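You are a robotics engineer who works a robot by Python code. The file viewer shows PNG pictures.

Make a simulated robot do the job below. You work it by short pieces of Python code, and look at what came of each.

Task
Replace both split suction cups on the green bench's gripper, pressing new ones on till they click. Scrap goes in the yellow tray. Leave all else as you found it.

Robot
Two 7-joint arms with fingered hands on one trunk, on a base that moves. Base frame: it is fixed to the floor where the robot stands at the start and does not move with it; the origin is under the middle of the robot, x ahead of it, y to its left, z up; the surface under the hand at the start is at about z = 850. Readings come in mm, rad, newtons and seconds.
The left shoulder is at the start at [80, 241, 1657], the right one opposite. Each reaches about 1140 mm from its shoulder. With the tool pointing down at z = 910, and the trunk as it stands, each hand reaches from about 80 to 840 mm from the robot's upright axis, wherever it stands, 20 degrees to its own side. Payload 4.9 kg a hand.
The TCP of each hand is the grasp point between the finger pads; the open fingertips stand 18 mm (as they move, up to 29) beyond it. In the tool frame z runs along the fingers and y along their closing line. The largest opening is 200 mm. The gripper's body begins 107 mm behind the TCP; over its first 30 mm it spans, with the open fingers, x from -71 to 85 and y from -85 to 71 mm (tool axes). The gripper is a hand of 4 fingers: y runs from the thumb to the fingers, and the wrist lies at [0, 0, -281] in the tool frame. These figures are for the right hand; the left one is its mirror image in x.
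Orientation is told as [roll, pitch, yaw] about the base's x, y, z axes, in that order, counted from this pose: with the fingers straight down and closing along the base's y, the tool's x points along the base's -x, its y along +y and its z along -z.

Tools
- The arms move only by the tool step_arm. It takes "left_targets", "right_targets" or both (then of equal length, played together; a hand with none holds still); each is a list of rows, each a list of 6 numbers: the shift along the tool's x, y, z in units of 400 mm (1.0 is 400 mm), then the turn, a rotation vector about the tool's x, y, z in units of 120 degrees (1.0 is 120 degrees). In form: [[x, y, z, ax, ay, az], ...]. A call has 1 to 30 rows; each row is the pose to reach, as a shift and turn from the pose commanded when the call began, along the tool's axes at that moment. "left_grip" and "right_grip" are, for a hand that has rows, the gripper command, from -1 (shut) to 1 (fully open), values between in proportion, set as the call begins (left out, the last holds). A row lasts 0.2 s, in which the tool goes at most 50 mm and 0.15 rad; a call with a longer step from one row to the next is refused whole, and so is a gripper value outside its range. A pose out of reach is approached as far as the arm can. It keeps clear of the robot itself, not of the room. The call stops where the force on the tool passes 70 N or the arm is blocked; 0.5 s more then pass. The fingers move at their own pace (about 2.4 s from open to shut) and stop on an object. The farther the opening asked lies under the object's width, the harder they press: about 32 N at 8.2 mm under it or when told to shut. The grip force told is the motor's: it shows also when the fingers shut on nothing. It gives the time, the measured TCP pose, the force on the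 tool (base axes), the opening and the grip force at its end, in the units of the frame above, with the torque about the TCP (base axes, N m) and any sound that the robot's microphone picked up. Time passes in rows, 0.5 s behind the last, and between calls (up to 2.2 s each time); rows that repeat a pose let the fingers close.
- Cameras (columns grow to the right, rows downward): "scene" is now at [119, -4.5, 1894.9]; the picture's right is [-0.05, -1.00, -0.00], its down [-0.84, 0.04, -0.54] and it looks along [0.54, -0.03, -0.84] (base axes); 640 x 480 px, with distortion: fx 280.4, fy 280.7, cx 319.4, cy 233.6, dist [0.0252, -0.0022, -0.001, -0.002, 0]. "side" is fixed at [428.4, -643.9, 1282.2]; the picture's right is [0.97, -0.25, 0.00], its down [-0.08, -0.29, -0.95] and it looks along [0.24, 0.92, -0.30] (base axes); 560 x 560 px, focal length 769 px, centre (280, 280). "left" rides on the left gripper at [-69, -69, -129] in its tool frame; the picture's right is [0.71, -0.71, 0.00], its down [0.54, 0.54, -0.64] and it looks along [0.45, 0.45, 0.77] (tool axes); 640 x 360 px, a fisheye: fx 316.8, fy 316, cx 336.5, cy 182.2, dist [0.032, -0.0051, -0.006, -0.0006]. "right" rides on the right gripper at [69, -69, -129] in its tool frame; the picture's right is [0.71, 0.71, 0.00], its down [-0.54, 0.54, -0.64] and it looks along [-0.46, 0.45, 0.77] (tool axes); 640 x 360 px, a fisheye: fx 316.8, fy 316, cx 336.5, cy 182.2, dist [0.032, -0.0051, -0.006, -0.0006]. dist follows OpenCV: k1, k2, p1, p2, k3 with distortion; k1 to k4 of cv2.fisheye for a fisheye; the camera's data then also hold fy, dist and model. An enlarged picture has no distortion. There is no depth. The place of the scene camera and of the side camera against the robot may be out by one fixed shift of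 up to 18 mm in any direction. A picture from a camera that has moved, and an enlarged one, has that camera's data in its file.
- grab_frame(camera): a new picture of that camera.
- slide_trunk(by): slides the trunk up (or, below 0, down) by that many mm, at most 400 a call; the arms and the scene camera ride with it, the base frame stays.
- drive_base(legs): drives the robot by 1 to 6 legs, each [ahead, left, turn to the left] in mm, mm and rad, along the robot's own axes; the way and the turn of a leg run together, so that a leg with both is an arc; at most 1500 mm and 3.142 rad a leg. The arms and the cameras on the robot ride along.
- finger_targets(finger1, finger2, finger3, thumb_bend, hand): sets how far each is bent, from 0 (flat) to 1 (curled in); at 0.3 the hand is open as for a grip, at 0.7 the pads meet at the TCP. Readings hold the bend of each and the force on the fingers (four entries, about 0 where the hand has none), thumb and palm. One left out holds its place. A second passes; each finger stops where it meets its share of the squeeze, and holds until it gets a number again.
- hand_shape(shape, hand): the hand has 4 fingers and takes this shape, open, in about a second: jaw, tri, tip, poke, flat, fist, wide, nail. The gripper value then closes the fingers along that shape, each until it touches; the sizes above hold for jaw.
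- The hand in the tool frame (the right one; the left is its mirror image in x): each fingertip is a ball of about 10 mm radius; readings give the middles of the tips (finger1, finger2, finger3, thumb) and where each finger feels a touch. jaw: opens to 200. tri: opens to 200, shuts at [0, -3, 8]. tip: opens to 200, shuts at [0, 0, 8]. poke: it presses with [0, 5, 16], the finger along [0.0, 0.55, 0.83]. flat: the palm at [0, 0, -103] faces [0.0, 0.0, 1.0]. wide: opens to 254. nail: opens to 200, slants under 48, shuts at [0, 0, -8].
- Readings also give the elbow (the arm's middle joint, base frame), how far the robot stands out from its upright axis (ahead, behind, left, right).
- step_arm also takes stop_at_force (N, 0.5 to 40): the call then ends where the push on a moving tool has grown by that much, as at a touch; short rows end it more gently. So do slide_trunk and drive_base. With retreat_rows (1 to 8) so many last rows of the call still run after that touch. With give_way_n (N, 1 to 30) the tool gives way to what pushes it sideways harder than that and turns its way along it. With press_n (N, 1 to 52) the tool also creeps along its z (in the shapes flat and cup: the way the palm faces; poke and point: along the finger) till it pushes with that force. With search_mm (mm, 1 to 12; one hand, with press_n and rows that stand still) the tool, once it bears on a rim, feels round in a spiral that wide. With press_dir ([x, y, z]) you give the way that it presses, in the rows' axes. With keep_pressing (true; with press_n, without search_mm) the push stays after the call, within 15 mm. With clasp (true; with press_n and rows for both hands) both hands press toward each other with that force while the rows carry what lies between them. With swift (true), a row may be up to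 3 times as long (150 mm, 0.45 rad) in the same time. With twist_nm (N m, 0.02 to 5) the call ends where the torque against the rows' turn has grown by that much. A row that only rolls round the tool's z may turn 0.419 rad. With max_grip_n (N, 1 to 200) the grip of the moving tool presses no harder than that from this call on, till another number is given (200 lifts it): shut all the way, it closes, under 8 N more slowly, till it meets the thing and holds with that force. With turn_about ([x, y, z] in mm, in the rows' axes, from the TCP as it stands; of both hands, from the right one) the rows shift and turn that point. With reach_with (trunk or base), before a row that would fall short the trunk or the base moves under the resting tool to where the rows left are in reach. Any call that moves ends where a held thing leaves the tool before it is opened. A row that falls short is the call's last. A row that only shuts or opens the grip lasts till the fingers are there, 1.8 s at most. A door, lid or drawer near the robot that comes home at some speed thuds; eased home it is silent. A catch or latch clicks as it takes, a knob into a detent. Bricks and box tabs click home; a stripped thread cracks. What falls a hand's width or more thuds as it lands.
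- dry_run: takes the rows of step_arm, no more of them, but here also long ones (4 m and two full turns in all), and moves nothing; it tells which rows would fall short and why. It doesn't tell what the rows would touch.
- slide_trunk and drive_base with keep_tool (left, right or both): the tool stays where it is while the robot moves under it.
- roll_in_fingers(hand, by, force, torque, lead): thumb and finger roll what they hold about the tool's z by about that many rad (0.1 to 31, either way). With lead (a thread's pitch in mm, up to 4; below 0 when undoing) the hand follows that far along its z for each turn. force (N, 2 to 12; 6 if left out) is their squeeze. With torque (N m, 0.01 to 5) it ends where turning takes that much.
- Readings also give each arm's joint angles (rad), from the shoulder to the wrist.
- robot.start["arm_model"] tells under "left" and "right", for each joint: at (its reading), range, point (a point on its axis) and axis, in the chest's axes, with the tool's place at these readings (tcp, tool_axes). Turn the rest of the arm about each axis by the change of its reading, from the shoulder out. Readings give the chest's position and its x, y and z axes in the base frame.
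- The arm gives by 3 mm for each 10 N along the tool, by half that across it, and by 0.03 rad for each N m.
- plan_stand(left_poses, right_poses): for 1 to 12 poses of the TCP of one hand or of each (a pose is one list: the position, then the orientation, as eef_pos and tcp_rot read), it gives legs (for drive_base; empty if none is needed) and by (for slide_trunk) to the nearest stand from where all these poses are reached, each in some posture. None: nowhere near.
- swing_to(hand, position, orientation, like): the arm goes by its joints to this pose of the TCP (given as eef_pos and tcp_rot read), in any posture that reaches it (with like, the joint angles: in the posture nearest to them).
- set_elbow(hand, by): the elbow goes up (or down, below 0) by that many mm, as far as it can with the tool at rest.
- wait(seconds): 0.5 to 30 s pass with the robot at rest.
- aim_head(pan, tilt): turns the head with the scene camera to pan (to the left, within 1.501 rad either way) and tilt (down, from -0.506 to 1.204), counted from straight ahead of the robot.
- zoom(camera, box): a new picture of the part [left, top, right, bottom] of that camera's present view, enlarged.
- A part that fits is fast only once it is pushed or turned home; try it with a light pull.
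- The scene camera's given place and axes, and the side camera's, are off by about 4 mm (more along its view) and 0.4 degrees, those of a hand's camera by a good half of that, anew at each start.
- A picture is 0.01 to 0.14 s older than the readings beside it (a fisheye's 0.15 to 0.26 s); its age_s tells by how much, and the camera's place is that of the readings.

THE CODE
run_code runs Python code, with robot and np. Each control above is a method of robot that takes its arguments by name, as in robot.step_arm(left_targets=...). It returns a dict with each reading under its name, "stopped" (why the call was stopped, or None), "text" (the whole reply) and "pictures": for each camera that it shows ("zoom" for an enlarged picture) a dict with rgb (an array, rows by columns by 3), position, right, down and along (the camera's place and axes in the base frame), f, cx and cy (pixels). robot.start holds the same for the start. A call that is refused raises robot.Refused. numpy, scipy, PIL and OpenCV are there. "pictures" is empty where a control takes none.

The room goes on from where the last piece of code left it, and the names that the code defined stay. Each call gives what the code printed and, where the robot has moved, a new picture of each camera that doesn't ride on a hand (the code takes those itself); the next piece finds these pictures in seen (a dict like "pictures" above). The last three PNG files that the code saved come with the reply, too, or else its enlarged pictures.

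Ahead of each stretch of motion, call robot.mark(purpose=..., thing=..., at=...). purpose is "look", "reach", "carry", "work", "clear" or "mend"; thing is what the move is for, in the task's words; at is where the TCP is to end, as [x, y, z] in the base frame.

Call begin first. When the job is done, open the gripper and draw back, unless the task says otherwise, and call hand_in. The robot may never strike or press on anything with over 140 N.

Request:
begin()

```text
The code runs in /workdir/runs/start0.
time_s: 0.0
left_eef_pos: [710.6, 361.8, 1136.4]
left_tcp_rot: [0.0, 0.002, 0.0]
left_contact_force: [-1.1, 0.1, 1.0]
left_ft_torque: [0.03, 0.04, -0.01]
left_opening: 199.6
left_finger_force: 0.2
left_shape: jaw
left_bend: [0.3, 0.3, 0.3, 0.3]
left_finger forces: [0.0, 0.0, 0.1, 0.1, 0.0, 0.0]
left_fingertips: [[-109.5, -0.2, 8.1], [0.7, 110.2, 7.8], [110.2, -0.7, 7.5], [0.1, -109.7, 8.0]]
left_joint angles: [0.166, 0.487, 0.035, 1.527, -0.017, -2.011, 1.367]
left_elbow: [321.1, 285.2, 1280.7]
right_eef_pos: [593.1, -227.5, 1214.5]
right_tcp_rot: [0.001, 0.001, -0.001]
right_contact_force: [0.5, -0.1, 0.3]
right_ft_torque: [0.02, 0.03, -0.02]
right_opening: 199.9
right_finger_force: 0.1
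right_shape: jaw
right_bend: [0.3, 0.3, 0.3, 0.3]
right_finger forces: [0.1, 0.0, 0.0, 0.0, 0.0, 0.1]
right_fingertips: [[108.5, 0.0, 8.0], [-0.4, 109.8, 8.2], [-109.4, 0.5, 8.1], [0.3, -110.7, 7.2]]
right_joint angles: [0.96, 0.771, -1.365, 2.009, 0.857, -2.016, -0.78]
right_elbow: [294.7, -478.6, 1340.9]
trunk travel left (down, up): [-675.0, 165.0]
robot x, y, heading: [0.0, 0.6, 0.003]
stands out: [832.0, 300.0, 482.0, 568.0]
chest position: [6.7, -1.2, 1656.9]
chest axes: [[1.0, 0.0, -0.0044], [0.0, 1.0, 0.0003], [0.0044, -0.0003, 1.0]]
head pan, tilt: [-0.049, 0.991]
at 0 s; pictures: scene, side
```

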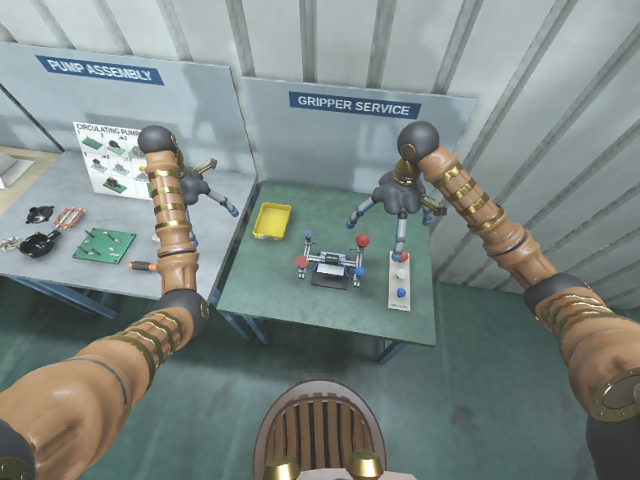

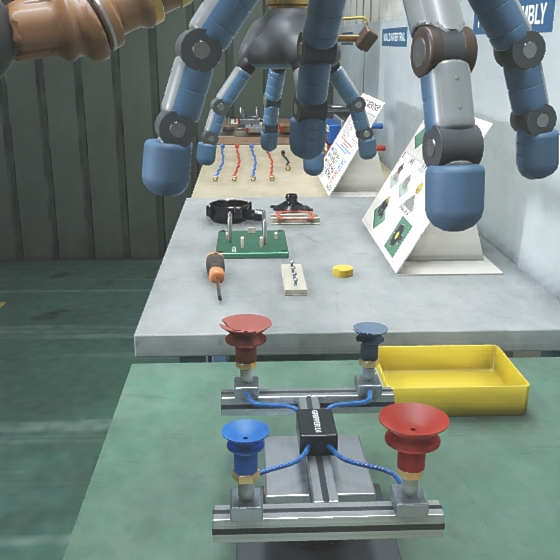

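```python
from PIL import Image
import cv2, json
def save(p,name):
    Image.fromarray(p['rgb']).save(name)
print(robot.start.keys())
z1=robot.zoom(camera='scene',box=[280,215,390,300]); 
print(z1['text'])
save(z1['pictures']['zoom'],'z1.png')
z2=robot.zoom(camera='scene',box=[360,235,440,320]); save(z2['pictures']['zoom'],'z2.png')
z3=robot.zoom(camera='side',box=[200,290,480,560]); save(z3['pictures']['zoom'],'z3.png')
for k,v in robot.start['pictures'].items(): print(k,{a:b for a,b in v.items() if a!='rgb'})
```

```text
dict_keys(['stopped', 'text', 'time_s', 'left_eef_pos', 'left_tcp_rot', 'left_contact_force', 'left_ft_torque', 'left_opening', 'left_finger_force', 'left_shape', 'left_bend', 'left_finger forces', 'left_fingertips', 'left_joint angles', 'left_elbow', 'right_eef_pos', 'right_tcp_rot', 'right_contact_force', 'right_ft_torque', 'right_opening', 'right_finger_force', 'right_shape', 'right_bend', 'right_finger forces', 'right_fingertips', 'right_joint angles', 'right_elbow', 'trunk travel left (down, up)', 'robot x, y, heading', 'stands out', 'chest position', 'chest axes', 'head pan, tilt', 'pictures', 'arm_model'])
5.66 times; it has an f, cx and cy of its own
scene {'position': array([ 119. ,   -4.5, 1894.9]), 'right': array([-4.870e-02, -9.988e-01, -1.000e-04]), 'down': array([-0.8385,  0.0409, -0.5434]), 'along': array([ 0.5427, -0.0264, -0.8395]), 'f': 280.4, 'cx': 319.4, 'cy': 233.6, 'fy': 280.7, 'dist': array([ 0.0252, -0.0022, -0.001 , -0.002 ,  0.    ]), 'model': 'radial', 'age_s': 0.02}
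right {'position': array([ 524.9, -296.9, 1342.4]), 'right': array([-0.708 ,  0.7062,  0.0019]), 'down': array([0.5421, 0.5417, 0.6424]), 'along': array([ 0.4527,  0.4559, -0.7664]), 'f': 316.8, 'cx': 336.5, 'cy': 182.2, 'fy': 316.0, 'dist': array([ 0.032 , -0.0051, -0.006 , -0.0006]), 'model': 'fisheye', 'age_s': 0.231}
left {'position': array([ 780.3,  291.1, 1266.9]), 'right': array([-0.7066, -0.7076, -0.    ]), 'down': array([-0.5415,  0.5406,  0.6438]), 'along': array([-0.4556,  0.4549, -0.7652]), 'f': 316.8, 'cx': 336.5, 'cy': 182.2, 'fy': 316.0, 'dist': array([ 0.032 , -0.0051, -0.006 , -0.0006]), 'model': 'fisheye', 'age_s': 0.233}
side {'position': array([ 428.4, -643.9, 1282.2]), 'right': array([ 0.9678, -0.2516,  0.    ]), 'down': array([-0.0752, -0.2894, -0.9542]), 'along': array([ 0.2401,  0.9235, -0.2991]), 'f': 769.3, 'cx': 280.0, 'cy': 280.0, 'age_s': 0.105}
at 0 s; pictures: z1.png, z2.png, z3.png
```

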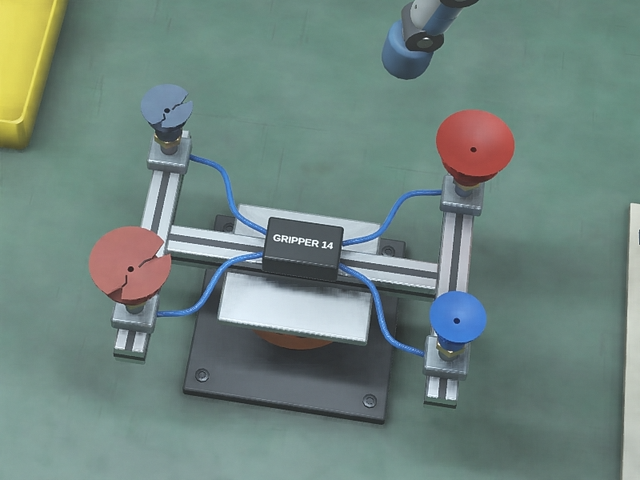

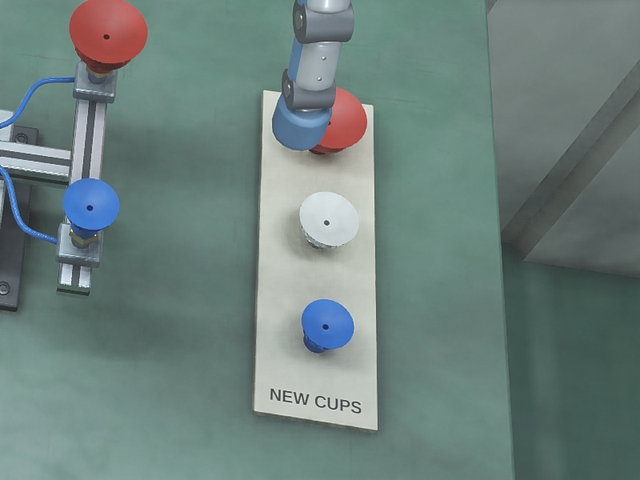

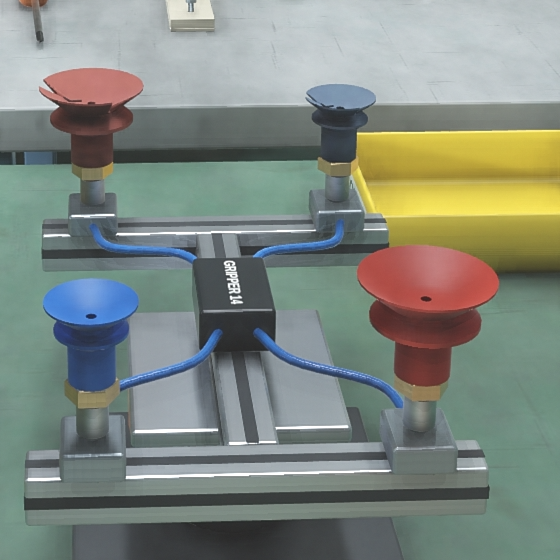

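```python
for c in ['left','right']:
    r=robot.grab_frame(camera=c); save(r['pictures'][c],c+'.png')
r=robot.zoom(camera='scene',box=[235,190,345,285]); save(r['pictures']['zoom'],'z1.png')
print(robot.start['arm_model'])
```

```text
{'left': {'at': [0.16528, 0.48764, 0.03526, 1.52629, -0.01763, -2.01044, 1.36677], 'range': [[-1.8675, 1.8675], [-1.15192, 2.16421], [-2.56563, 2.56563], [0.03491, 2.56563], [-2.86234, 2.86234], [-2.00713, 2.00713], [-3.00197, 3.00197]], 'point': [[72.2, 241.5, 110.7], [72.7, 241.4, 0.4], [135.2, 251.8, -117.9], [316.9, 283.3, -374.2], [451.2, 310.3, -354.4], [699.0, 361.8, -233.1], [699.5, 361.8, -303.1]], 'axis': [[-0.0044, 0.0003, 1.0], [0.1645, -0.9864, 0.001], [-0.4661, -0.0768, 0.8814], [0.1951, -0.9806, 0.0177], [-0.8829, -0.1835, -0.4323], [0.2026, -0.9793, 0.0019], [-0.0076, 0.0004, 1.0]], 'slides': [False, False, False, False, False, False, False], 'tcp': [701.1, 361.7, -513.8], 'tool_axes': [[-1.0, 0.0, -0.0076], [0.0, 1.0, -0.0004], [0.0076, -0.0004, -1.0]]}, 'right': {'at': [0.9608, 0.77144, -1.36537, 2.00835, 0.85608, -2.01603, -0.77981], 'range': [[-1.8675, 1.8675], [-1.15192, 2.16421], [-2.56563, 2.56563], [0.03491, 2.56563], [-2.86234, 2.86234], [-2.00713, 2.00713], [-3.00197, 3.00197]], 'point': [[72.2, -240.4, 110.9], [72.7, -240.4, 0.5], [126.7, -317.1, -95.4], [289.4, -477.8, -313.1], [403.4, -406.7, -279.9], [580.7, -226.6, -157.8], [581.2, -226.6, -227.8]], 'axis': [[0.0044, -0.0003, -1.0], [-0.8196, -0.5729, -0.0034], [0.4025, -0.5717, -0.715], [0.2319, -0.6919, 0.6838], [0.6315, 0.6418, 0.4352], [0.7109, -0.7033, 0.0057], [0.0076, -0.0004, -1.0]], 'slides': [False, False, False, False, False, False, False], 'tcp': [582.8, -226.7, -438.5], 'tool_axes': [[-1.0, 0.0002, -0.0076], [0.0002, 1.0, -0.0004], [0.0076, -0.0004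, -1.0]]}}
at 0 s; pictures: left.png, right.png, z1.png
```

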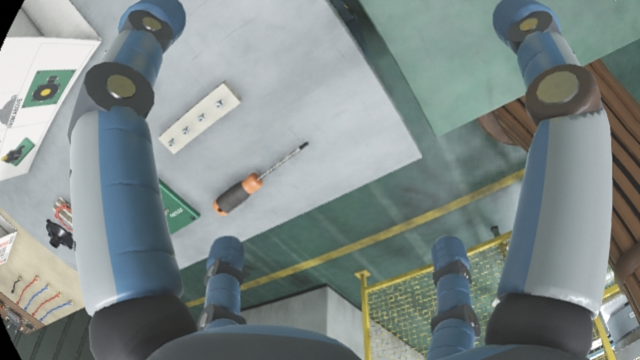

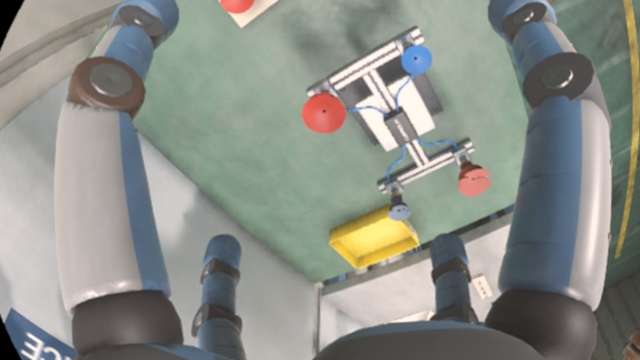

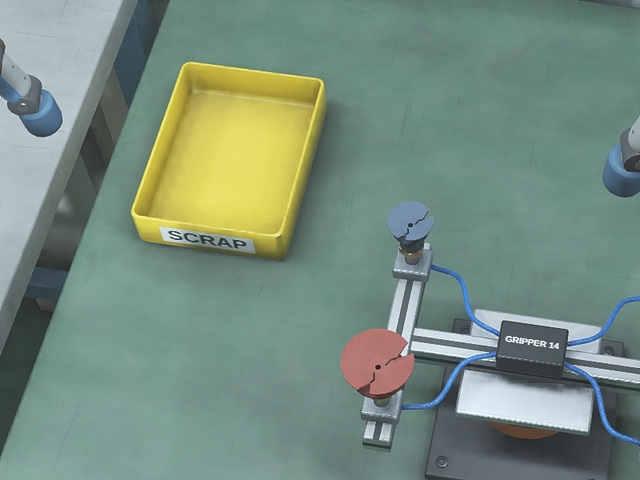

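```python
def ray(p,u,v):
    m=p.get('model',None)
    fx=p['f']; fy=p.get('fy',fx)
    K=np.array([[fx,0,p['cx']],[0,fy,p['cy']],[0,0,1.]])
    pt=np.array([[[u,v]]],float)
    if m=='fisheye': x,y=cv2.fisheye.undistortPoints(pt,K,np.array(p['dist'],float))[0,0]
    elif m=='radial': x,y=cv2.undistortPoints(pt,K,np.array(p['dist'],float))[0,0]
    else: x,y=(u-p['cx'])/fx,(v-p['cy'])/fy
    d=x*np.array(p['right'])+y*np.array(p['down'])+np.array(p['along'])
    return np.array(p['position'],float),d/np.linalg.norm(d)
def proj(p,X):
    d=np.array(X,float)-p['position']; c=np.array([d@p['right'],d@p['down'],d@p['along']])
    fx=p['f']; fy=p.get('fy',fx); m=p.get('model',None)
    K=np.array([[fx,0,p['cx']],[0,fy,p['cy']],[0,0,1.]])
    if m=='fisheye': return cv2.fisheye.projectPoints(c.reshape(1,1,3),np.zeros(3),np.zeros(3),K,np.array(p['dist'],float))[0].ravel()
    if m=='radial': return cv2.projectPoints(c.reshape(1,1,3),np.zeros(3),np.zeros(3),K,np.array(p['dist'],float))[0].ravel()
    return np.array([fx*c[0]/c[2]+p['cx'],fy*c[1]/c[2]+p['cy']])
def tri(rays):
    A=np.zeros((3,3));b=np.zeros(3)
    for o,d in rays:
        M=np.eye(3)-np.outer(d,d);A+=M;b+=M@o
    X=np.linalg.solve(A,b)
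    return X,[round(float(np.linalg.norm(np.cross(X-o,d))),1) for o,d in rays]
def onz(r,z):
    o,d=r; return o+d*(z-o[2])/d[2]
def zm(c,box,name=None):
    p=robot.zoom(camera=c,box=box)['pictures']['zoom']
    if name: save(p,name)
    return p
S1=zm('scene',[280,215,390,300])
S2=zm('scene',[360,235,440,320])
S3=zm('scene',[235,190,345,285])
D1=zm('side',[200,290,480,560])
DA=zm('side',[200,300,300,400],'a.png')
DB=zm('side',[320,300,420,400],'b.png')
R1=zm('right',[280,20,520,240],'c.png')
print({a:b for a,b in S1.items() if a!='rgb'})
print({a:b for a,b in R1.items() if a!='rgb'})
```

```text
{'position': array([ 119. ,   -4.5, 1894.9]), 'right': array([-4.870e-02, -9.988e-01, -1.000e-04]), 'down': array([-0.8385,  0.0409, -0.5434]), 'along': array([ 0.5427, -0.0264, -0.8395]), 'f': 1586.8, 'cx': 231.3, 'cy': 104.9, 'age_s': 0.02}
{'position': array([ 524.9, -296.9, 1342.4]), 'right': array([-0.708 ,  0.7062,  0.0019]), 'down': array([0.5421, 0.5417, 0.6424]), 'along': array([ 0.4527,  0.4559, -0.7664]), 'f': 703.3, 'cx': 137.8, 'cy': 469.8, 'age_s': 0.231}
at 0 s; pictures: a.png, b.png, c.png
```

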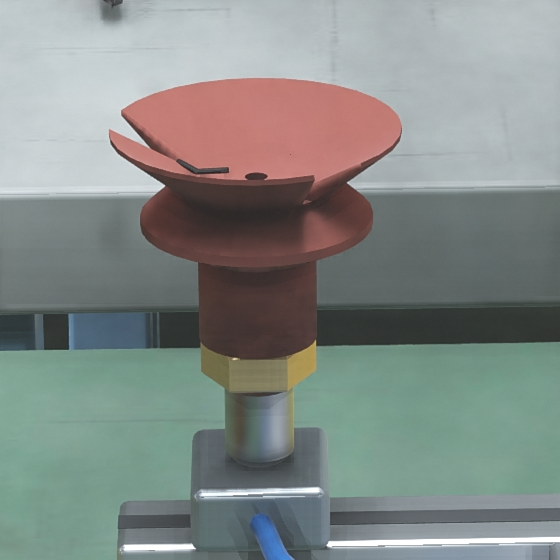

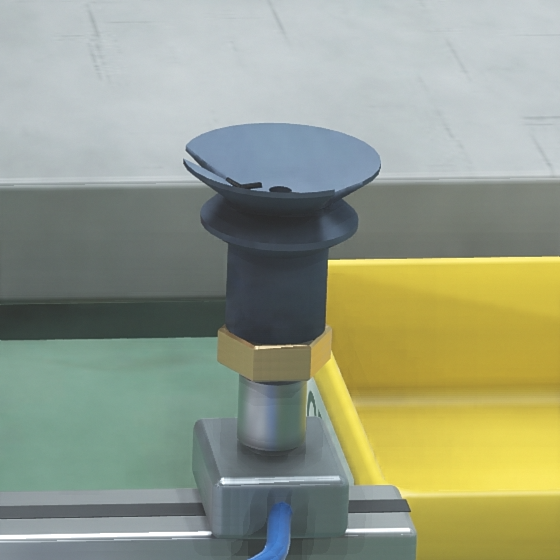

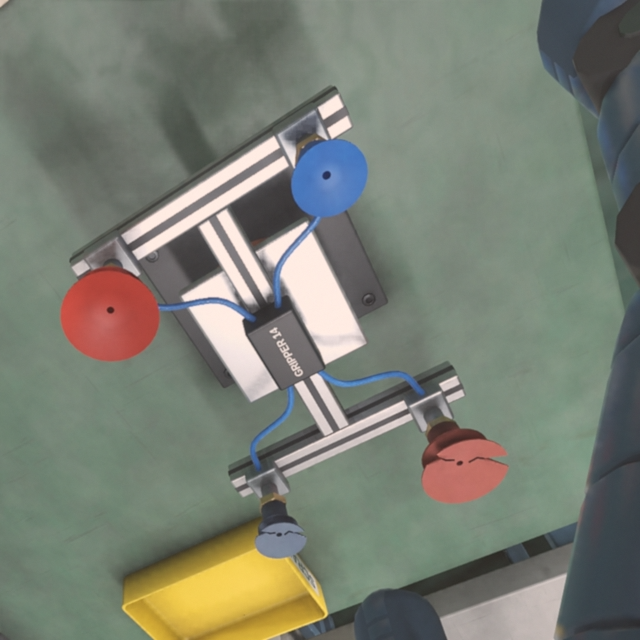

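```python
obs={'oR':[(S1,130.5,269),(DA,256.5,176.5),(R1,459.5,462.5)],
'oB':[(S1,166.5,110.5),(DB,280.5,189),(R1,279,534)],
'gR':[(S1,473,149.5),(D1,426,298.5),(R1,110,310)],
'gB':[(S1,456.5,321),(D1,91,316),(R1,326.5,175)]}
np.set_printoptions(precision=1,suppress=True)
for k,o in obs.items():
    rs=[ray(*a) for a in o]
    print(k,'all',*tri(rs),'sc+side',*tri(rs[:2]),'side+R',*tri(rs[1:]),'sc+R',*tri([rs[0],rs[2]]))
D2=zm('side',[200,400,300,540],'a.png')
D3=zm('side',[355,385,475,540],'b.png')
S4=zm('scene',[375,245,425,315],'c.png')
```

```text
oR all [ 573.9   36.3 1011. ] [1.6, 2.9, 4.1] sc+side [ 571.2   36.2 1012.5] [0.1, 0.1] side+R [ 574.2   34.5 1012.5] [3.4, 3.4] sc+R [ 576.4   37.1 1007.2] [2.2, 2.2]
oB all [ 691.8   10.4 1007.6] [1.3, 2.5, 3.6] sc+side [ 689.5   10.8 1008.3] [0.3, 0.3] side+R [ 691.1    7.6 1009.8] [3.0, 3.0] sc+R [ 694.8   11.2 1004.3] [2.0, 2.0]
gR all [ 648.9 -187.2 1013.7] [2.1, 2.5, 4.4] sc+side [ 646.2 -187.3 1013.9] [0.1, 0.1] side+R [ 650.2 -186.4 1013.6] [3.4, 3.4] sc+R [ 651.9 -187.4 1010.3] [3.1, 3.1]
gB all [ 531.2 -161.6 1008. ] [2.8, 3.0, 5.2] sc+side [ 527.9 -162.1 1009.6] [0.3, 0.3] side+R [ 532.5 -160.8 1008.2] [4.0, 4.0] sc+R [ 534.  -161.6 1002.2] [3.3, 3.3]
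at 0 s; pictures: a.png, b.png, c.png
```

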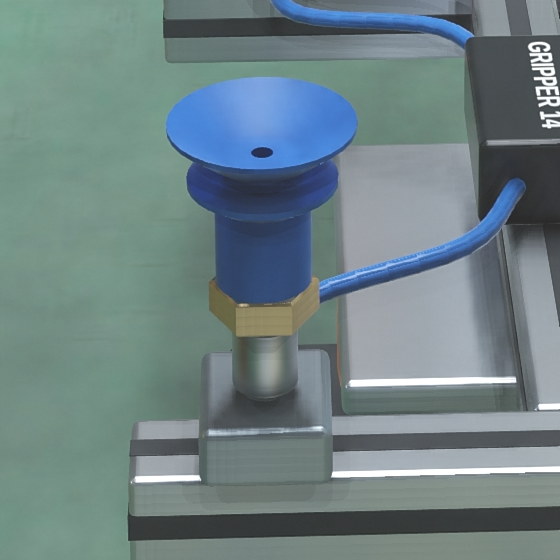

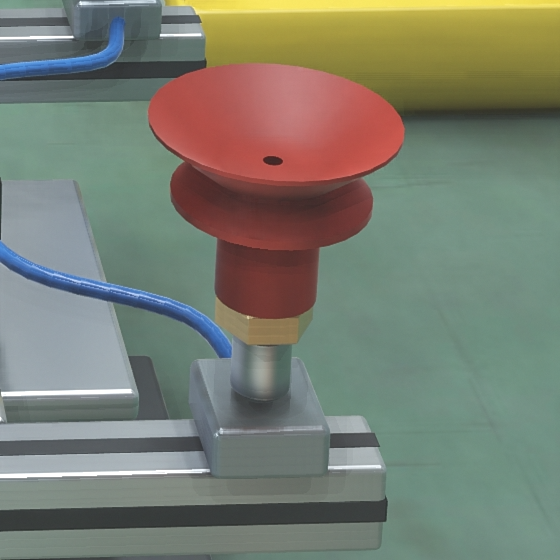

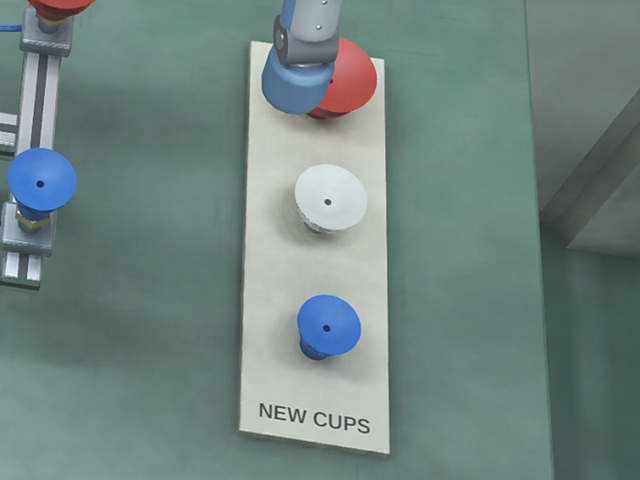

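```python
from scipy.spatial.transform import Rotation as Rot
R0=np.diag([-1.,1,-1])
def Rof(rpy): return Rot.from_euler('xyz',rpy).as_matrix()@R0
def tips(st,h):
    return np.array(st[h+'_eef_pos'])+np.array(st[h+'_fingertips'])@Rof(st[h+'_tcp_rot']).T
def overlay(p,pts,name,rad=None):
    im=p['rgb'].copy()
    for X in pts:
        u,v=proj(p,X)
        if not(-50<u<im.shape[1]+50 and -50<v<im.shape[0]+50): continue
        cv2.drawMarker(im,(int(round(u)),int(round(v))),(255,255,0),cv2.MARKER_CROSS,9,1)
        if rad:
            r=rad*p['f']/((np.array(X)-p['position'])@p['along'])
            cv2.circle(im,(int(round(u)),int(round(v))),int(round(r)),(255,255,0),1)
    Image.fromarray(im).save(name)
st=robot.start
T=np.vstack([tips(st,'right'),tips(st,'left')]); print(T)
A=zm('side',[130,0,350,220]); overlay(A,T,'a.png',10)
B=zm('side',[340,40,560,260]); overlay(B,T,'b.png',10)
C=zm('scene',[330,170,460,270]); overlay(C,T,'c.png',10)
```

```text
[[ 484.6 -227.4 1206.6]
 [ 593.6 -117.7 1206.4]
 [ 702.5 -227.1 1206.3]
 [ 592.7 -338.2 1207.2]
 [ 820.1  361.6 1128.1]
 [ 709.9  472.  1128.6]
 [ 600.4  361.1 1129.1]
 [ 710.5  252.1 1128.4]]
at 0 s; pictures: a.png, b.png, c.png
```

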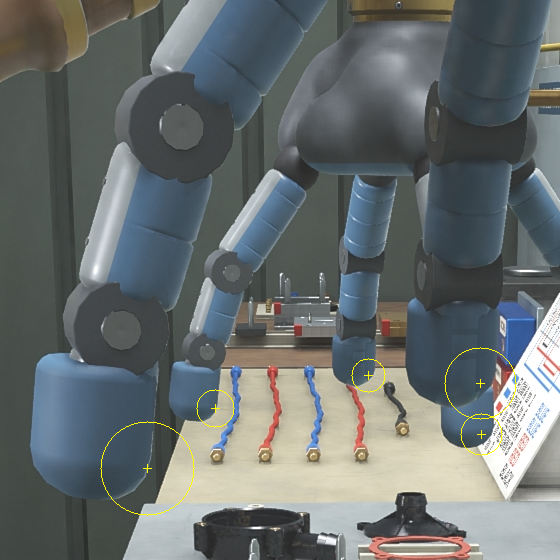

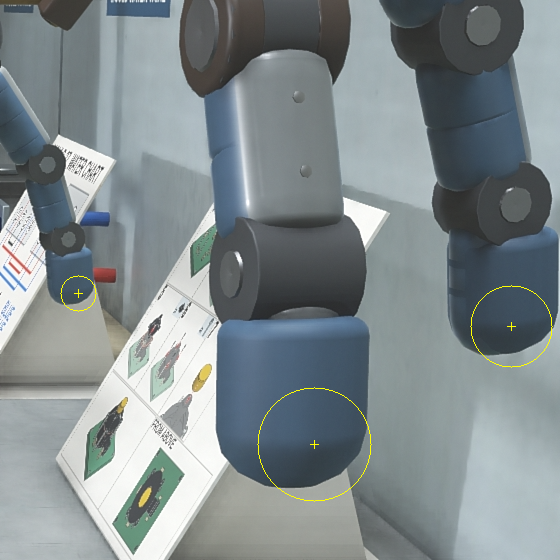

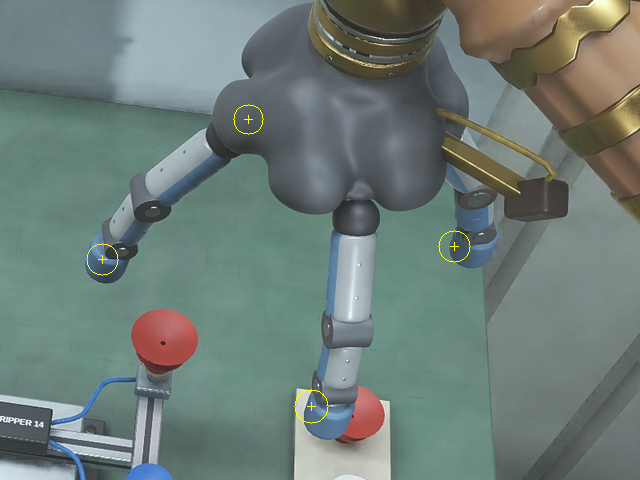

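```python
def cyl(p,c,r,z0,z1,im,col=(255,255,0),axis=None):
    for z in (z0,z1):
        pts=np.array([proj(p,np.array([c[0]+r*np.cos(a),c[1]+r*np.sin(a),z])) for a in np.linspace(0,2*np.pi,60)])
        cv2.polylines(im,[np.round(pts*8).astype(np.int32)],True,col,1,cv2.LINE_AA,3)
E1=zm('scene',[335,205,415,265],'a.png')
E2=zm('scene',[180,180,260,240],'b.png')
E3=zm('right',[160,0,320,90],'c.png')
```

```text
at 0 s; pictures: a.png, b.png, c.png
```

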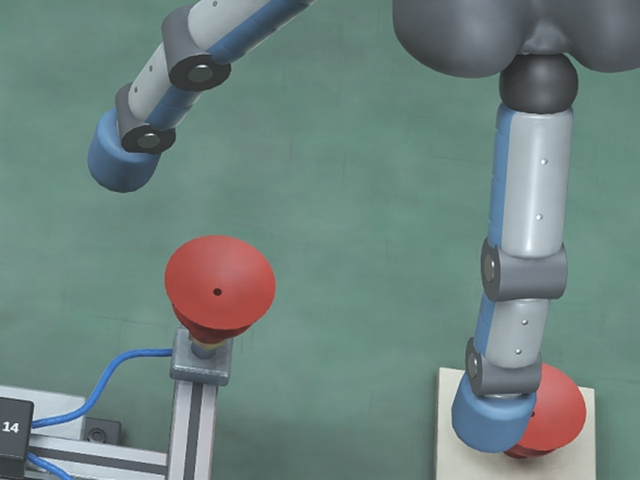

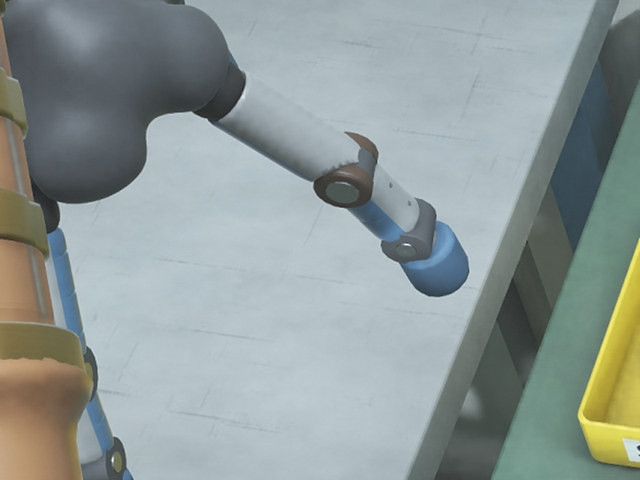

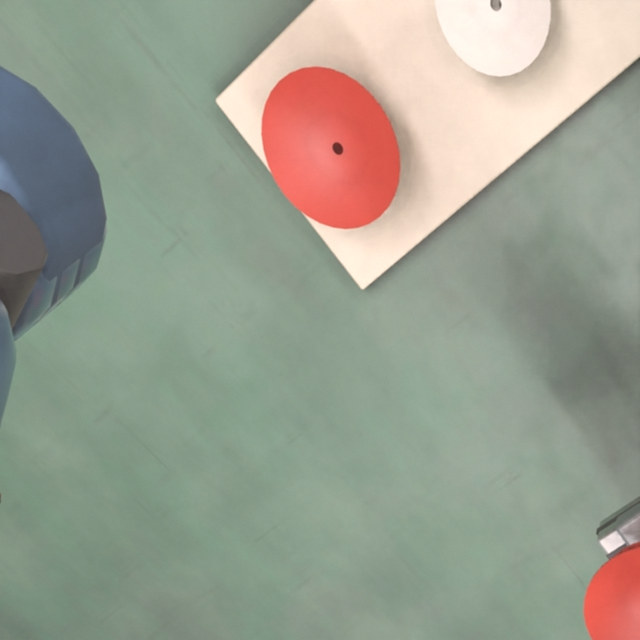

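```python
from scipy.optimize import least_squares
def padc(st,h,i):
    t=np.array([[110,0,8],[0,110,8],[-110,0,8],[0,-110,8]],float)[i]
    if h=='left': t[0]*=-1
    t[:2]*=113/110; t[2]=3
    return np.array(st[h+'_eef_pos'])+Rof(st[h+'_tcp_rot'])@t
known=[('scene',E1,124,150,padc(st,'right',1)),('scene',E1,493,411,padc(st,'right',0)),('scene',E2,435,259,padc(st,'left',3)),
('side',A,94,426,padc(st,'right',0)),('side',A,455,351,padc(st,'right',1)),('side',A,196,391,padc(st,'left',2)),('side',A,354,360,padc(st,'left',1)),
('side',B,292,403,padc(st,'right',3)),('side',B,504,292,padc(st,'right',2)),('side',B,70,276,padc(st,'left',0))]
unk={k:[(c,)+a for c,a in zip(['scene','side','right'],o)] for k,o in obs.items()}
unk['nR']=[('scene',E1,532.5,414),('right',E3,337.5,148.5)]
unk['nW']=[('scene',S4,327.5,202),('right',E3,496,4)]
def corr(p,dp,dr):
    q=dict(p); M=Rot.from_rotvec(dr).as_matrix()
    q['position']=p['position']+dp
    for k in ('right','down','along'): q[k]=M@p[k]
    return q
names=list(unk)
def cams(x): return {'scene':(x[0:3]+x[3:6],x[6:9]),'side':(x[0:3]+x[9:12],x[12:15]),'right':(x[15:18],x[18:21])}
def perp(r,X):
    o,d=r; return np.cross(X-o,d)
def res(x):
    c=cams(x); out=[x[0:3]/10,x[3:6]/2.5,x[6:9]/0.004,x[9:12]/2.5,x[12:15]/0.004,x[15:18]/1.4,x[18:21]/0.0025]
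    for cn,p,u,v,X in known: out.append(perp(ray(corr(p,*c[cn]),u,v),X)/1.0)
    for i,k in enumerate(names):
        for cn,p,u,v in unk[k]: out.append(perp(ray(corr(p,*c[cn]),u,v),x[21+3*i:24+3*i])/0.4)
    return np.concatenate(out)
x0=np.concatenate([np.zeros(21)]+[tri([ray(*a[1:]) for a in unk[k]])[0] for k in names])
sol=least_squares(res,x0,x_scale='jac'); x=sol.x
CC=cams(x); 
with np.printoptions(precision=4): print(CC, sol.cost)
P={k:x[21+3*i:24+3*i] for i,k in enumerate(names)}; print(P)
for cn,p,u,v,X in known: print(cn,perp(ray(corr(p,*CC[cn]),u,v),X))
def cf(p,c): return corr(p,*CC[c])
print('nB',onz(ray(cf(S4,'scene'),326,328),P['nW'][2]-2))
for uv in [(187,62),(326,80),(288,235),(132,213)]: print('tray',onz(ray(cf(S3,'scene'),*uv),885))
print(tri([ray(cf(S3,'scene'),326,80),ray(cf(robot.start['pictures']['side'],'side'),529,384)]))
print(tri([ray(cf(S4,'scene'),251,41),ray(cf(E3,'right'),365,289)]),tri([ray(cf(S4,'scene'),384,59),ray(cf(E3,'right'),217,101)]))
```

```text
{'scene': (array([  9.9708,   4.0699, -14.0302]), array([-0.0035, -0.0021,  0.0003])), 'side': (array([ 6.3927,  0.9799, -4.5176]), array([ 0.0003, -0.0008, -0.0011])), 'right': (array([-0.548 ,  1.2068, -1.3144]), array([-0.0001,  0.0015, -0.0033]))} 16.56688665828015
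{'oR': array([ 578.2,   36.9, 1008.5]), 'oB': array([ 696.4,   11.9, 1003.9]), 'gR': array([ 654.2, -184.8, 1008.5]), 'gB': array([ 535.8, -159.6, 1004.5]), 'nR': array([ 650.4, -360.2,  883.5]), 'nW': array([ 574.2, -343.2,  881.9])}
scene [-1.2 -0.2 -0.8]
scene [-1.3 -0.3 -0.6]
scene [ 1.6 -0.7  1. ]
side [ 0.2 -0.1 -0.3]
side [-0.7  0.1 -0.7]
side [ 0.7 -0.2 -0.6]
side [-0.4  0.2  0.5]
side [-0.2  0.1  0. ]
side [-0.6  0.4  0.2]
side [0.4 0.  1.1]
nB [ 500.9 -327.4  879.9]
tray [957.3 209.8 885. ]
tray [930.8  84.6 885. ]
tray [768.  115.1 885. ]
tray [795.9 246.1 885. ]
(array([927.4,  84. , 890.2]), [0.6, 0.6])
(array([ 694.4, -327.6,  855.7]), [0.1, 0.1]) (array([ 678.5, -406.2,  855.2]), [0.0, 0.0])
at 0 s; pictures: none, as the robot has not moved
```

```python
def onaxis(p,u,v,xy):
    o,d=ray(p,u,v); t=((np.array(xy[:2])-o[:2])@d[:2])/(d[:2]@d[:2]); return o+t*d
def prof(p,xy,rows):
    p=cf(p,'side')
    for n,a,b in rows:
        Xa,Xb=onaxis(p,*a,xy),onaxis(p,*b,xy)
        print(n,'dia %.1f'%np.linalg.norm(Xa-Xb),'c',(Xa+Xb)/2)
print('gR');prof(D3,P['gR'],[('lip',(148,116),(405,131)),('bel',(170,188),(373,201)),('neckbot',(215,290),(316,296)),('stem',(231,385),(290,388))])
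print('gB');prof(D2,P['gB'],[('lip',(167,125),(357,122)),('bel',(187,182),(338,179)),('neckbot',(217,282),(311,280)),('stem',(233,385),(298,384))])
print('oR');prof(DA,P['oR'],[('lip',(112,131),(402,129)),('bel',(140,220),(373,217)),('neckbot',(201,338),(316,336)),('stem',(225,449),(294,448))])
print('oB');prof(DB,P['oB'],[('lip',(184,158),(381,162)),('bel',(200,218),(358,222)),('neckbot',(226,326),(326,328)),('stem',(238,438),(305,439))])
cmd={h:(np.array(st[h+'_eef_pos'],float),Rof(st[h+'_tcp_rot'])) for h in('left','right')}
def row(h,p,R):
    p0,Rc=cmd[h]
    return list(Rc.T@(np.array(p,float)-p0)/400)+list(Rot.from_matrix(Rc.T@R).as_rotvec()/np.radians(120))
def dry(h,poses):
    r=robot.dry_run(**{h+'_targets':[row(h,p,Rof(o)) for p,o in poses]}); print(r['text'])
dry('left',[([578,37,1080],[0,0,0]),([578,37,1015],[0,0,0]),([578,37,1080],[0,0,0]),([835,170,1000],[0,0,0]),([835,170,912],[0,0,0])])
dry('left',[([696,12,1080],[0,0,0]),([696,12,1010],[0,0,0]),([696,12,1080],[0,0,0]),([885,160,1000],[0,-.2,0]),([885,160,912],[0,-.2,0])])
dry('right',[([650,-360,960],[0,0,.6]),([650,-360,890],[0,0,.6]),([650,-360,1080],[0,0,.6]),([578,37,1080],[0,0,.6]),([578,37,1015],[0,0,.6])])
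dry('right',[([500,-327,960],[0,0,.6]),([500,-327,890],[0,0,.6]),([500,-327,1080],[0,0,.6]),([696,12,1080],[0,0,.6]),([696,12,1010],[0,0,.6])])
```

```text
gR
lip dia 50.4 c [ 653.6 -185.9 1017.4]
bel dia 40.2 c [ 653.7 -185.5 1001.3]
neckbot dia 20.3 c [ 654.  -185.   978.5]
stem dia 12.0 c [ 654.2 -184.9  956.7]
gB
lip dia 33.9 c [ 535.6 -160.2 1010.6]
bel dia 27.1 c [ 535.6 -160.   999. ]
neckbot dia 17.1 c [ 535.6 -159.8  978.3]
stem dia 12.0 c [ 535.6 -159.7  956.7]
oR
lip dia 49.7 c [ 578.4   36.  1017.2]
bel dia 40.2 c [ 578.2   36.3 1000.8]
neckbot dia 20.0 c [578.3  36.8 978.4]
stem dia 12.1 c [578.3  36.9 957.2]
oB
lip dia 33.9 c [ 696.6   11.3 1009.5]
bel dia 27.4 c [696.5  11.5 998.3]
neckbot dia 17.5 c [696.7  11.6 978. ]
stem dia 11.8 c [696.7  11.7 956.6]
left hand would fall short: row 5 (row 5: the arm is stretched; short by 44.0 mm and 0.0 rad; the last pose is in reach with the trunk moved by -50.0 mm; with reach_with the robot looks for a place from which the rows are in reach)
left fingertips at the last pose, as now bent (base frame): [[945.0, 170.0, 906.0], [835.0, 280.0, 906.0], [725.0, 170.0, 905.0], [835.0, 60.0, 906.0]]
left hand would fall short: row 5 (row 5: the arm is stretched; short by 40.0 mm and 0.0 rad; the last pose is in reach with the trunk moved by -50.0 mm; with reach_with the robot looks for a place from which the rows are in reach)
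left fingertips at the last pose, as now bent (base frame): [[994.0, 160.0, 928.0], [886.0, 270.0, 906.0], [778.0, 160.0, 884.0], [886.0, 50.0, 906.0]]
every row is in reach
right fingertips at the last pose, as now bent (base frame): [[487.0, -24.0, 1006.0], [515.0, 127.0, 1006.0], [667.0, 99.0, 1006.0], [639.0, -54.0, 1006.0]]
every row is in reach
right fingertips at the last pose, as now bent (base frame): [[605.0, -49.0, 1001.0], [633.0, 102.0, 1001.0], [785.0, 74.0, 1001.0], [757.0, -78.0, 1001.0]]
at 0 s; pictures: scene, side
```

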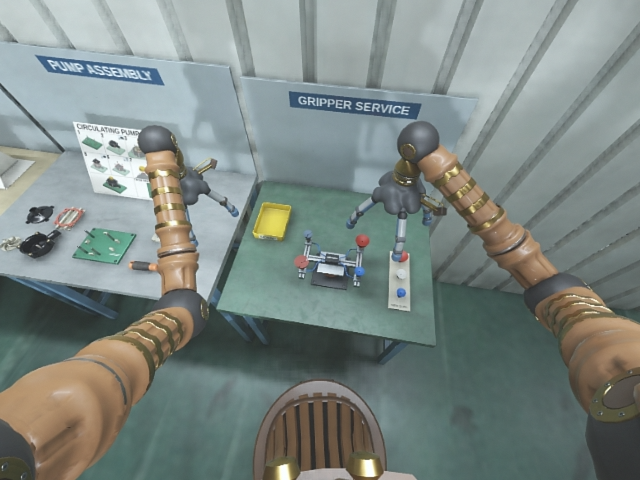

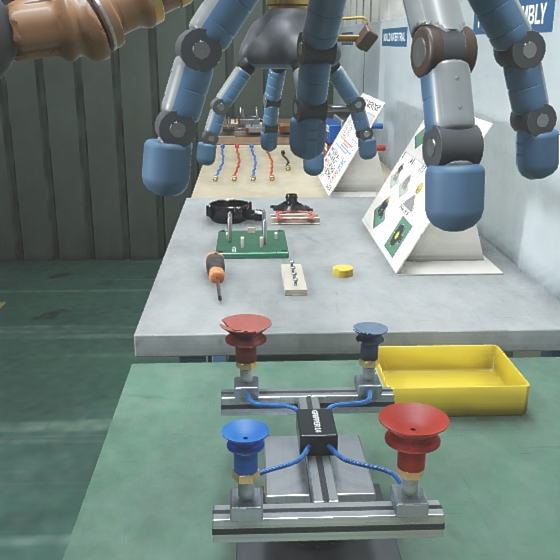

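```python
def dry2(h,poses,dz):
    dry(h,[([p[0],p[1],p[2]+dz],o) for p,o in poses])
for dz in (80,):
    dry2('left',[([578,37,1075],[0,0,0]),([578,37,1015],[0,0,0]),([578,37,1075],[0,0,0]),([835,175,1000],[0,0,0]),([835,175,912],[0,0,0])],dz)
    dry2('left',[([696,12,1075],[0,0,0]),([696,12,1010],[0,0,0]),([696,12,1075],[0,0,0]),([880,155,1000],[0,-.15,0]),([880,155,905],[0,-.15,0])],dz)
    for yaw in (0,.55):
        dry2('right',[([650,-360,960],[0,0,yaw]),([650,-360,890],[0,0,yaw]),([650,-360,1085],[0,0,yaw]),([578,37,1085],[0,0,yaw]),([578,37,1015],[0,0,yaw])],dz)
        dry2('right',[([500,-327,960],[0,0,yaw]),([500,-327,885],[0,0,yaw]),([500,-327,1085],[0,0,yaw]),([696,12,1085],[0,0,yaw]),([696,12,1010],[0,0,yaw])],dz)
sc=cf(robot.start['pictures']['scene'],'scene'); sd=cf(robot.start['pictures']['side'],'side')
print('card',tri([ray(sc,152,200),ray(sd,397,273)]), onz(ray(sc,152,200),870), onz(ray(sd,397,273),870))
print('wall',onz(ray(sc,262,182),850),onz(ray(sc,400,195),850))
print('nB',onz(ray(cf(S4,'scene'),326,328),881.3))
```

```text
every row is in reach
left fingertips at the last pose, as now bent (base frame): [[945.0, 175.0, 986.0], [835.0, 285.0, 986.0], [725.0, 175.0, 985.0], [835.0, 65.0, 986.0]]
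every row is in reach
left fingertips at the last pose, as now bent (base frame): [[989.0, 155.0, 995.0], [881.0, 265.0, 979.0], [772.0, 155.0, 962.0], [881.0, 45.0, 979.0]]
every row is in reach
right fingertips at the last pose, as now bent (base frame): [[468.0, 37.0, 1086.0], [577.0, 146.0, 1086.0], [686.0, 37.0, 1086.0], [577.0, -73.0, 1086.0]]
every row is in reach
right fingertips at the last pose, as now bent (base frame): [[586.0, 12.0, 1081.0], [695.0, 121.0, 1081.0], [804.0, 12.0, 1081.0], [695.0, -98.0, 1081.0]]
every row is in reach
right fingertips at the last pose, as now bent (base frame): [[484.0, -20.0, 1086.0], [520.0, 130.0, 1086.0], [670.0, 94.0, 1086.0], [635.0, -56.0, 1086.0]]
every row is in reach
right fingertips at the last pose, as now bent (base frame): [[602.0, -45.0, 1081.0], [638.0, 105.0, 1081.0], [788.0, 69.0, 1081.0], [753.0, -81.0, 1081.0]]
card (array([1049. ,  759.2,  819.4]), [0.7, 0.7]) [1004.2  722.8  870. ] [982.2 605.4 870. ]
wall [1116.1  233.1  850. ] [1001.5 -434.8  850. ]
nB [ 500.4 -326.9  881.3]
at 0 s; pictures: scene, side
```

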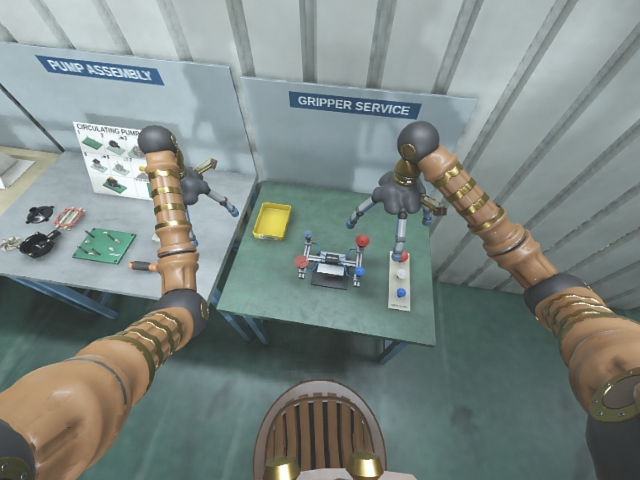

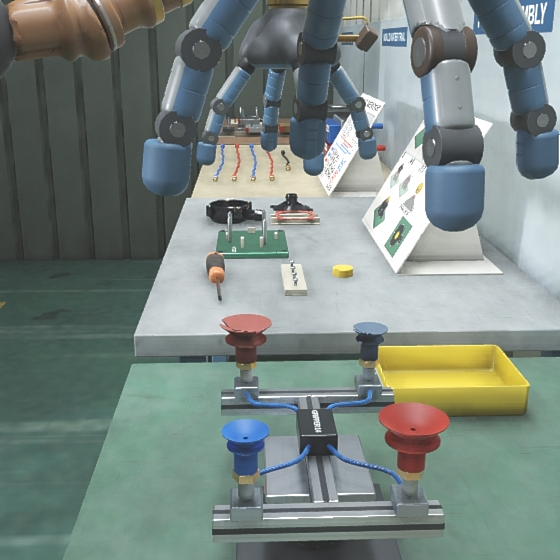

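```python
from scipy.spatial.transform import Slerp
last=dict(st)
def upd(r):
    global last
    last=r
    for h in('left','right'):
        if h+'_eef_pos' in r: meas[h]=(np.array(r[h+'_eef_pos'],float),Rof(r[h+'_tcp_rot']))
meas=dict(cmd)
def sync(*hs):
    for h in hs: cmd[h]=meas[h]
def show(r,h):
    print('t',r['time_s'],'stopped',r['stopped'])
    for k in ('eef_pos','tcp_rot','contact_force','ft_torque','opening','finger_force','finger forces','fingertips'):
        print('  ',h,k,r.get(h+'_'+k))
    known_keys=('left_','right_','time_s','trunk','robot x','stands','chest','head')
    for l in r['text'].split('\n'):
        if not l.startswith(known_keys): print('   >',l)
def curve(pts,rad=60):
    # polyline with rounded corners
    pts=[np.array(p,float) for p in pts]; out=[pts[0]]
    for i in range(1,len(pts)-1):
        a,b,c=pts[i-1],pts[i],pts[i+1]
        la,lc=np.linalg.norm(b-a),np.linalg.norm(c-b)
        ra=min(rad,la*(0.5 if i>1 else 0.9)); rc=min(rad,lc*(0.5 if i<len(pts)-2 else 0.9))
        s,e=b+(a-b)/la*ra,b+(c-b)/lc*rc
        for t in np.linspace(0,1,15): out.append((1-t)**2*s+2*t*(1-t)*b+t*t*e)
    out.append(pts[-1]); return np.array(out)
def plan(h,pts,rpy=None,v=40,rad=60,n=None,turn=(0,1)):
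    p0,Rc=cmd[h]; C=curve([p0]+list(pts),rad)
    s=np.r_[0,np.cumsum(np.linalg.norm(np.diff(C,axis=0),axis=1))]; L=s[-1]
    R1=Rc if rpy is None else Rof(rpy)
    ang=Rot.from_matrix(Rc.T@R1).magnitude()
    if n is None: n=int(max(2,np.ceil(max(L/v,ang/0.1/(turn[1]-turn[0]))+2)))
    w=np.minimum(np.minimum((np.arange(n)+1)/3,(n-np.arange(n))/3.),1); u=np.cumsum(w)/w.sum()
    sl=Slerp([0,1],Rot.from_matrix([Rc,R1]))
    return [(np.array([np.interp(x*L,s,C[:,k]) for k in range(3)]),sl(float(np.clip((x-turn[0])/(turn[1]-turn[0]),0,1))).as_matrix()) for x in u]
def G(op): return float(np.clip(op/100-1,-1,1))
def go(left=None,right=None,lg=None,rg=None,**kw):
    a={}; n=max(len(left or []),len(right or []))
    for h,pl,g in(('left',left,lg),('right',right,rg)):
        if pl:
            pl=list(pl)+[pl[-1]]*(n-len(pl))
            a[h+'_targets']=[row(h,p,R) for p,R in pl]
            if g is not None: a[h+'_grip']=G(g)
    r=robot.step_arm(**a,**kw); upd(r)
    for h,pl in(('left',left),('right',right)):
        if pl:
            cmd[h]=pl[-1]
            if r['stopped'] or 'press_n' in kw or 'give_way_n' in kw: sync(h)
            show(r,h)
    return r
def hold(h,n): return [cmd[h]]*n
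robot.mark(purpose='reach',thing='split red suction cup',at=[578,37,1016])
r=robot.slide_trunk(by=-75); upd(r); show(r,'left'); sync('left','right')
r=go(left=plan('left',[[578.3,36.8,1060]],[0,0,0]),lg=80)
print(r['left_joint angles'],r['chest position'],r['right_eef_pos'])
L1=robot.grab_frame(camera='left')['pictures']['left']; save(L1,'a.png')
D4=zm('side',[170,230,330,410],'b.png')
```

```text
t 1.5 stopped None
   left eef_pos [712.6, 362.1, 1062.3]
   left tcp_rot [0.0, 0.002, 0.0]
   left contact_force [0.4, 0.4, 0.2]
   left ft_torque [0.03, 0.01, -0.04]
   left opening 199.6
   left finger_force 0.2
   left finger forces [0.1, 0.1, 0.0, 0.1, 0.1, 0.0]
   left fingertips [[-109.5, -0.2, 8.1], [0.7, 110.2, 7.8], [110.2, -0.7, 7.5], [0.1, -109.7, 8.0]]
t 4.6 stopped None
   left eef_pos [579.0, 35.2, 1058.6]
   left tcp_rot [0.001, 0.002, 0.0]
   left contact_force [0.7, 0.4, 0.5]
   left ft_torque [0.01, 0.0, -0.01]
   left opening 81.5
   left finger_force 0.2
   left finger forces [0.0, 0.0, 0.0, 0.0, 0.0, 0.1]
   left fingertips [[-49.4, 0.1, 8.1], [0.1, 49.7, 8.2], [50.2, -0.4, 8.0], [-0.1, -49.8, 7.1]]
   > left joints allow a turn about the tool's z of: [4.538, -2.094]
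[-1.251, 0.485, 1.121, 1.845, -0.483, -2.019, 1.527] [5.5, -3.5, 1581.0] [594.4, -229.1, 1137.5]
at 5 s; pictures: scene, side, a.png, b.png
```

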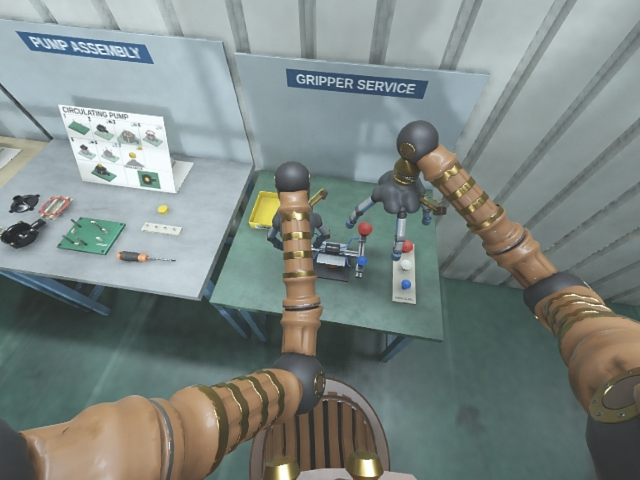

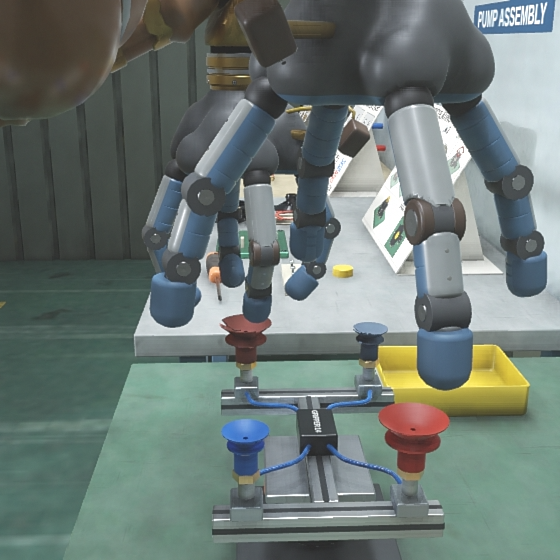

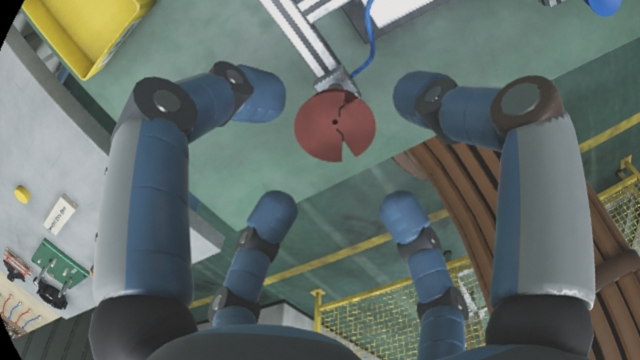

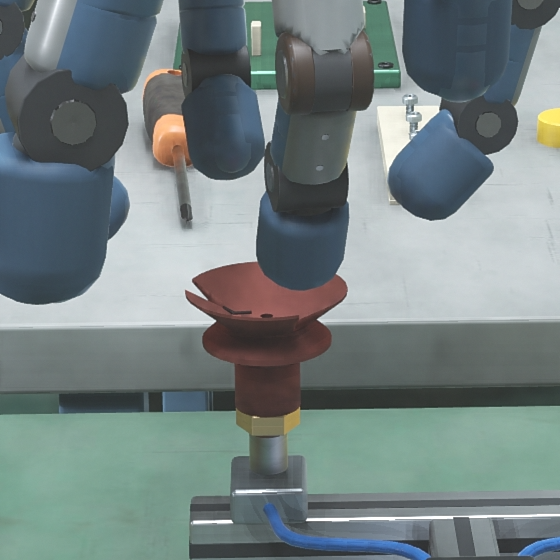

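```python
Lz=zm('left',[270,70,400,180],'a.png')
im=Lz['rgb'].copy()
cyl(Lz,P['oR'],25,1017.3,1017.3,im); cyl(Lz,P['oR'],2,1008.5,1008.5,im)
Image.fromarray(im).save('a.png')
Df=cf(zm('side',[170,230,330,410]),'side'); overlay(Df,tips(last,'left'),'b.png',10)
Lf=zm('left',[200,30,480,270]); overlay(Lf,tips(last,'left'),'c.png',10)
```

```text
at 5 s; pictures: a.png, b.png, c.png
```

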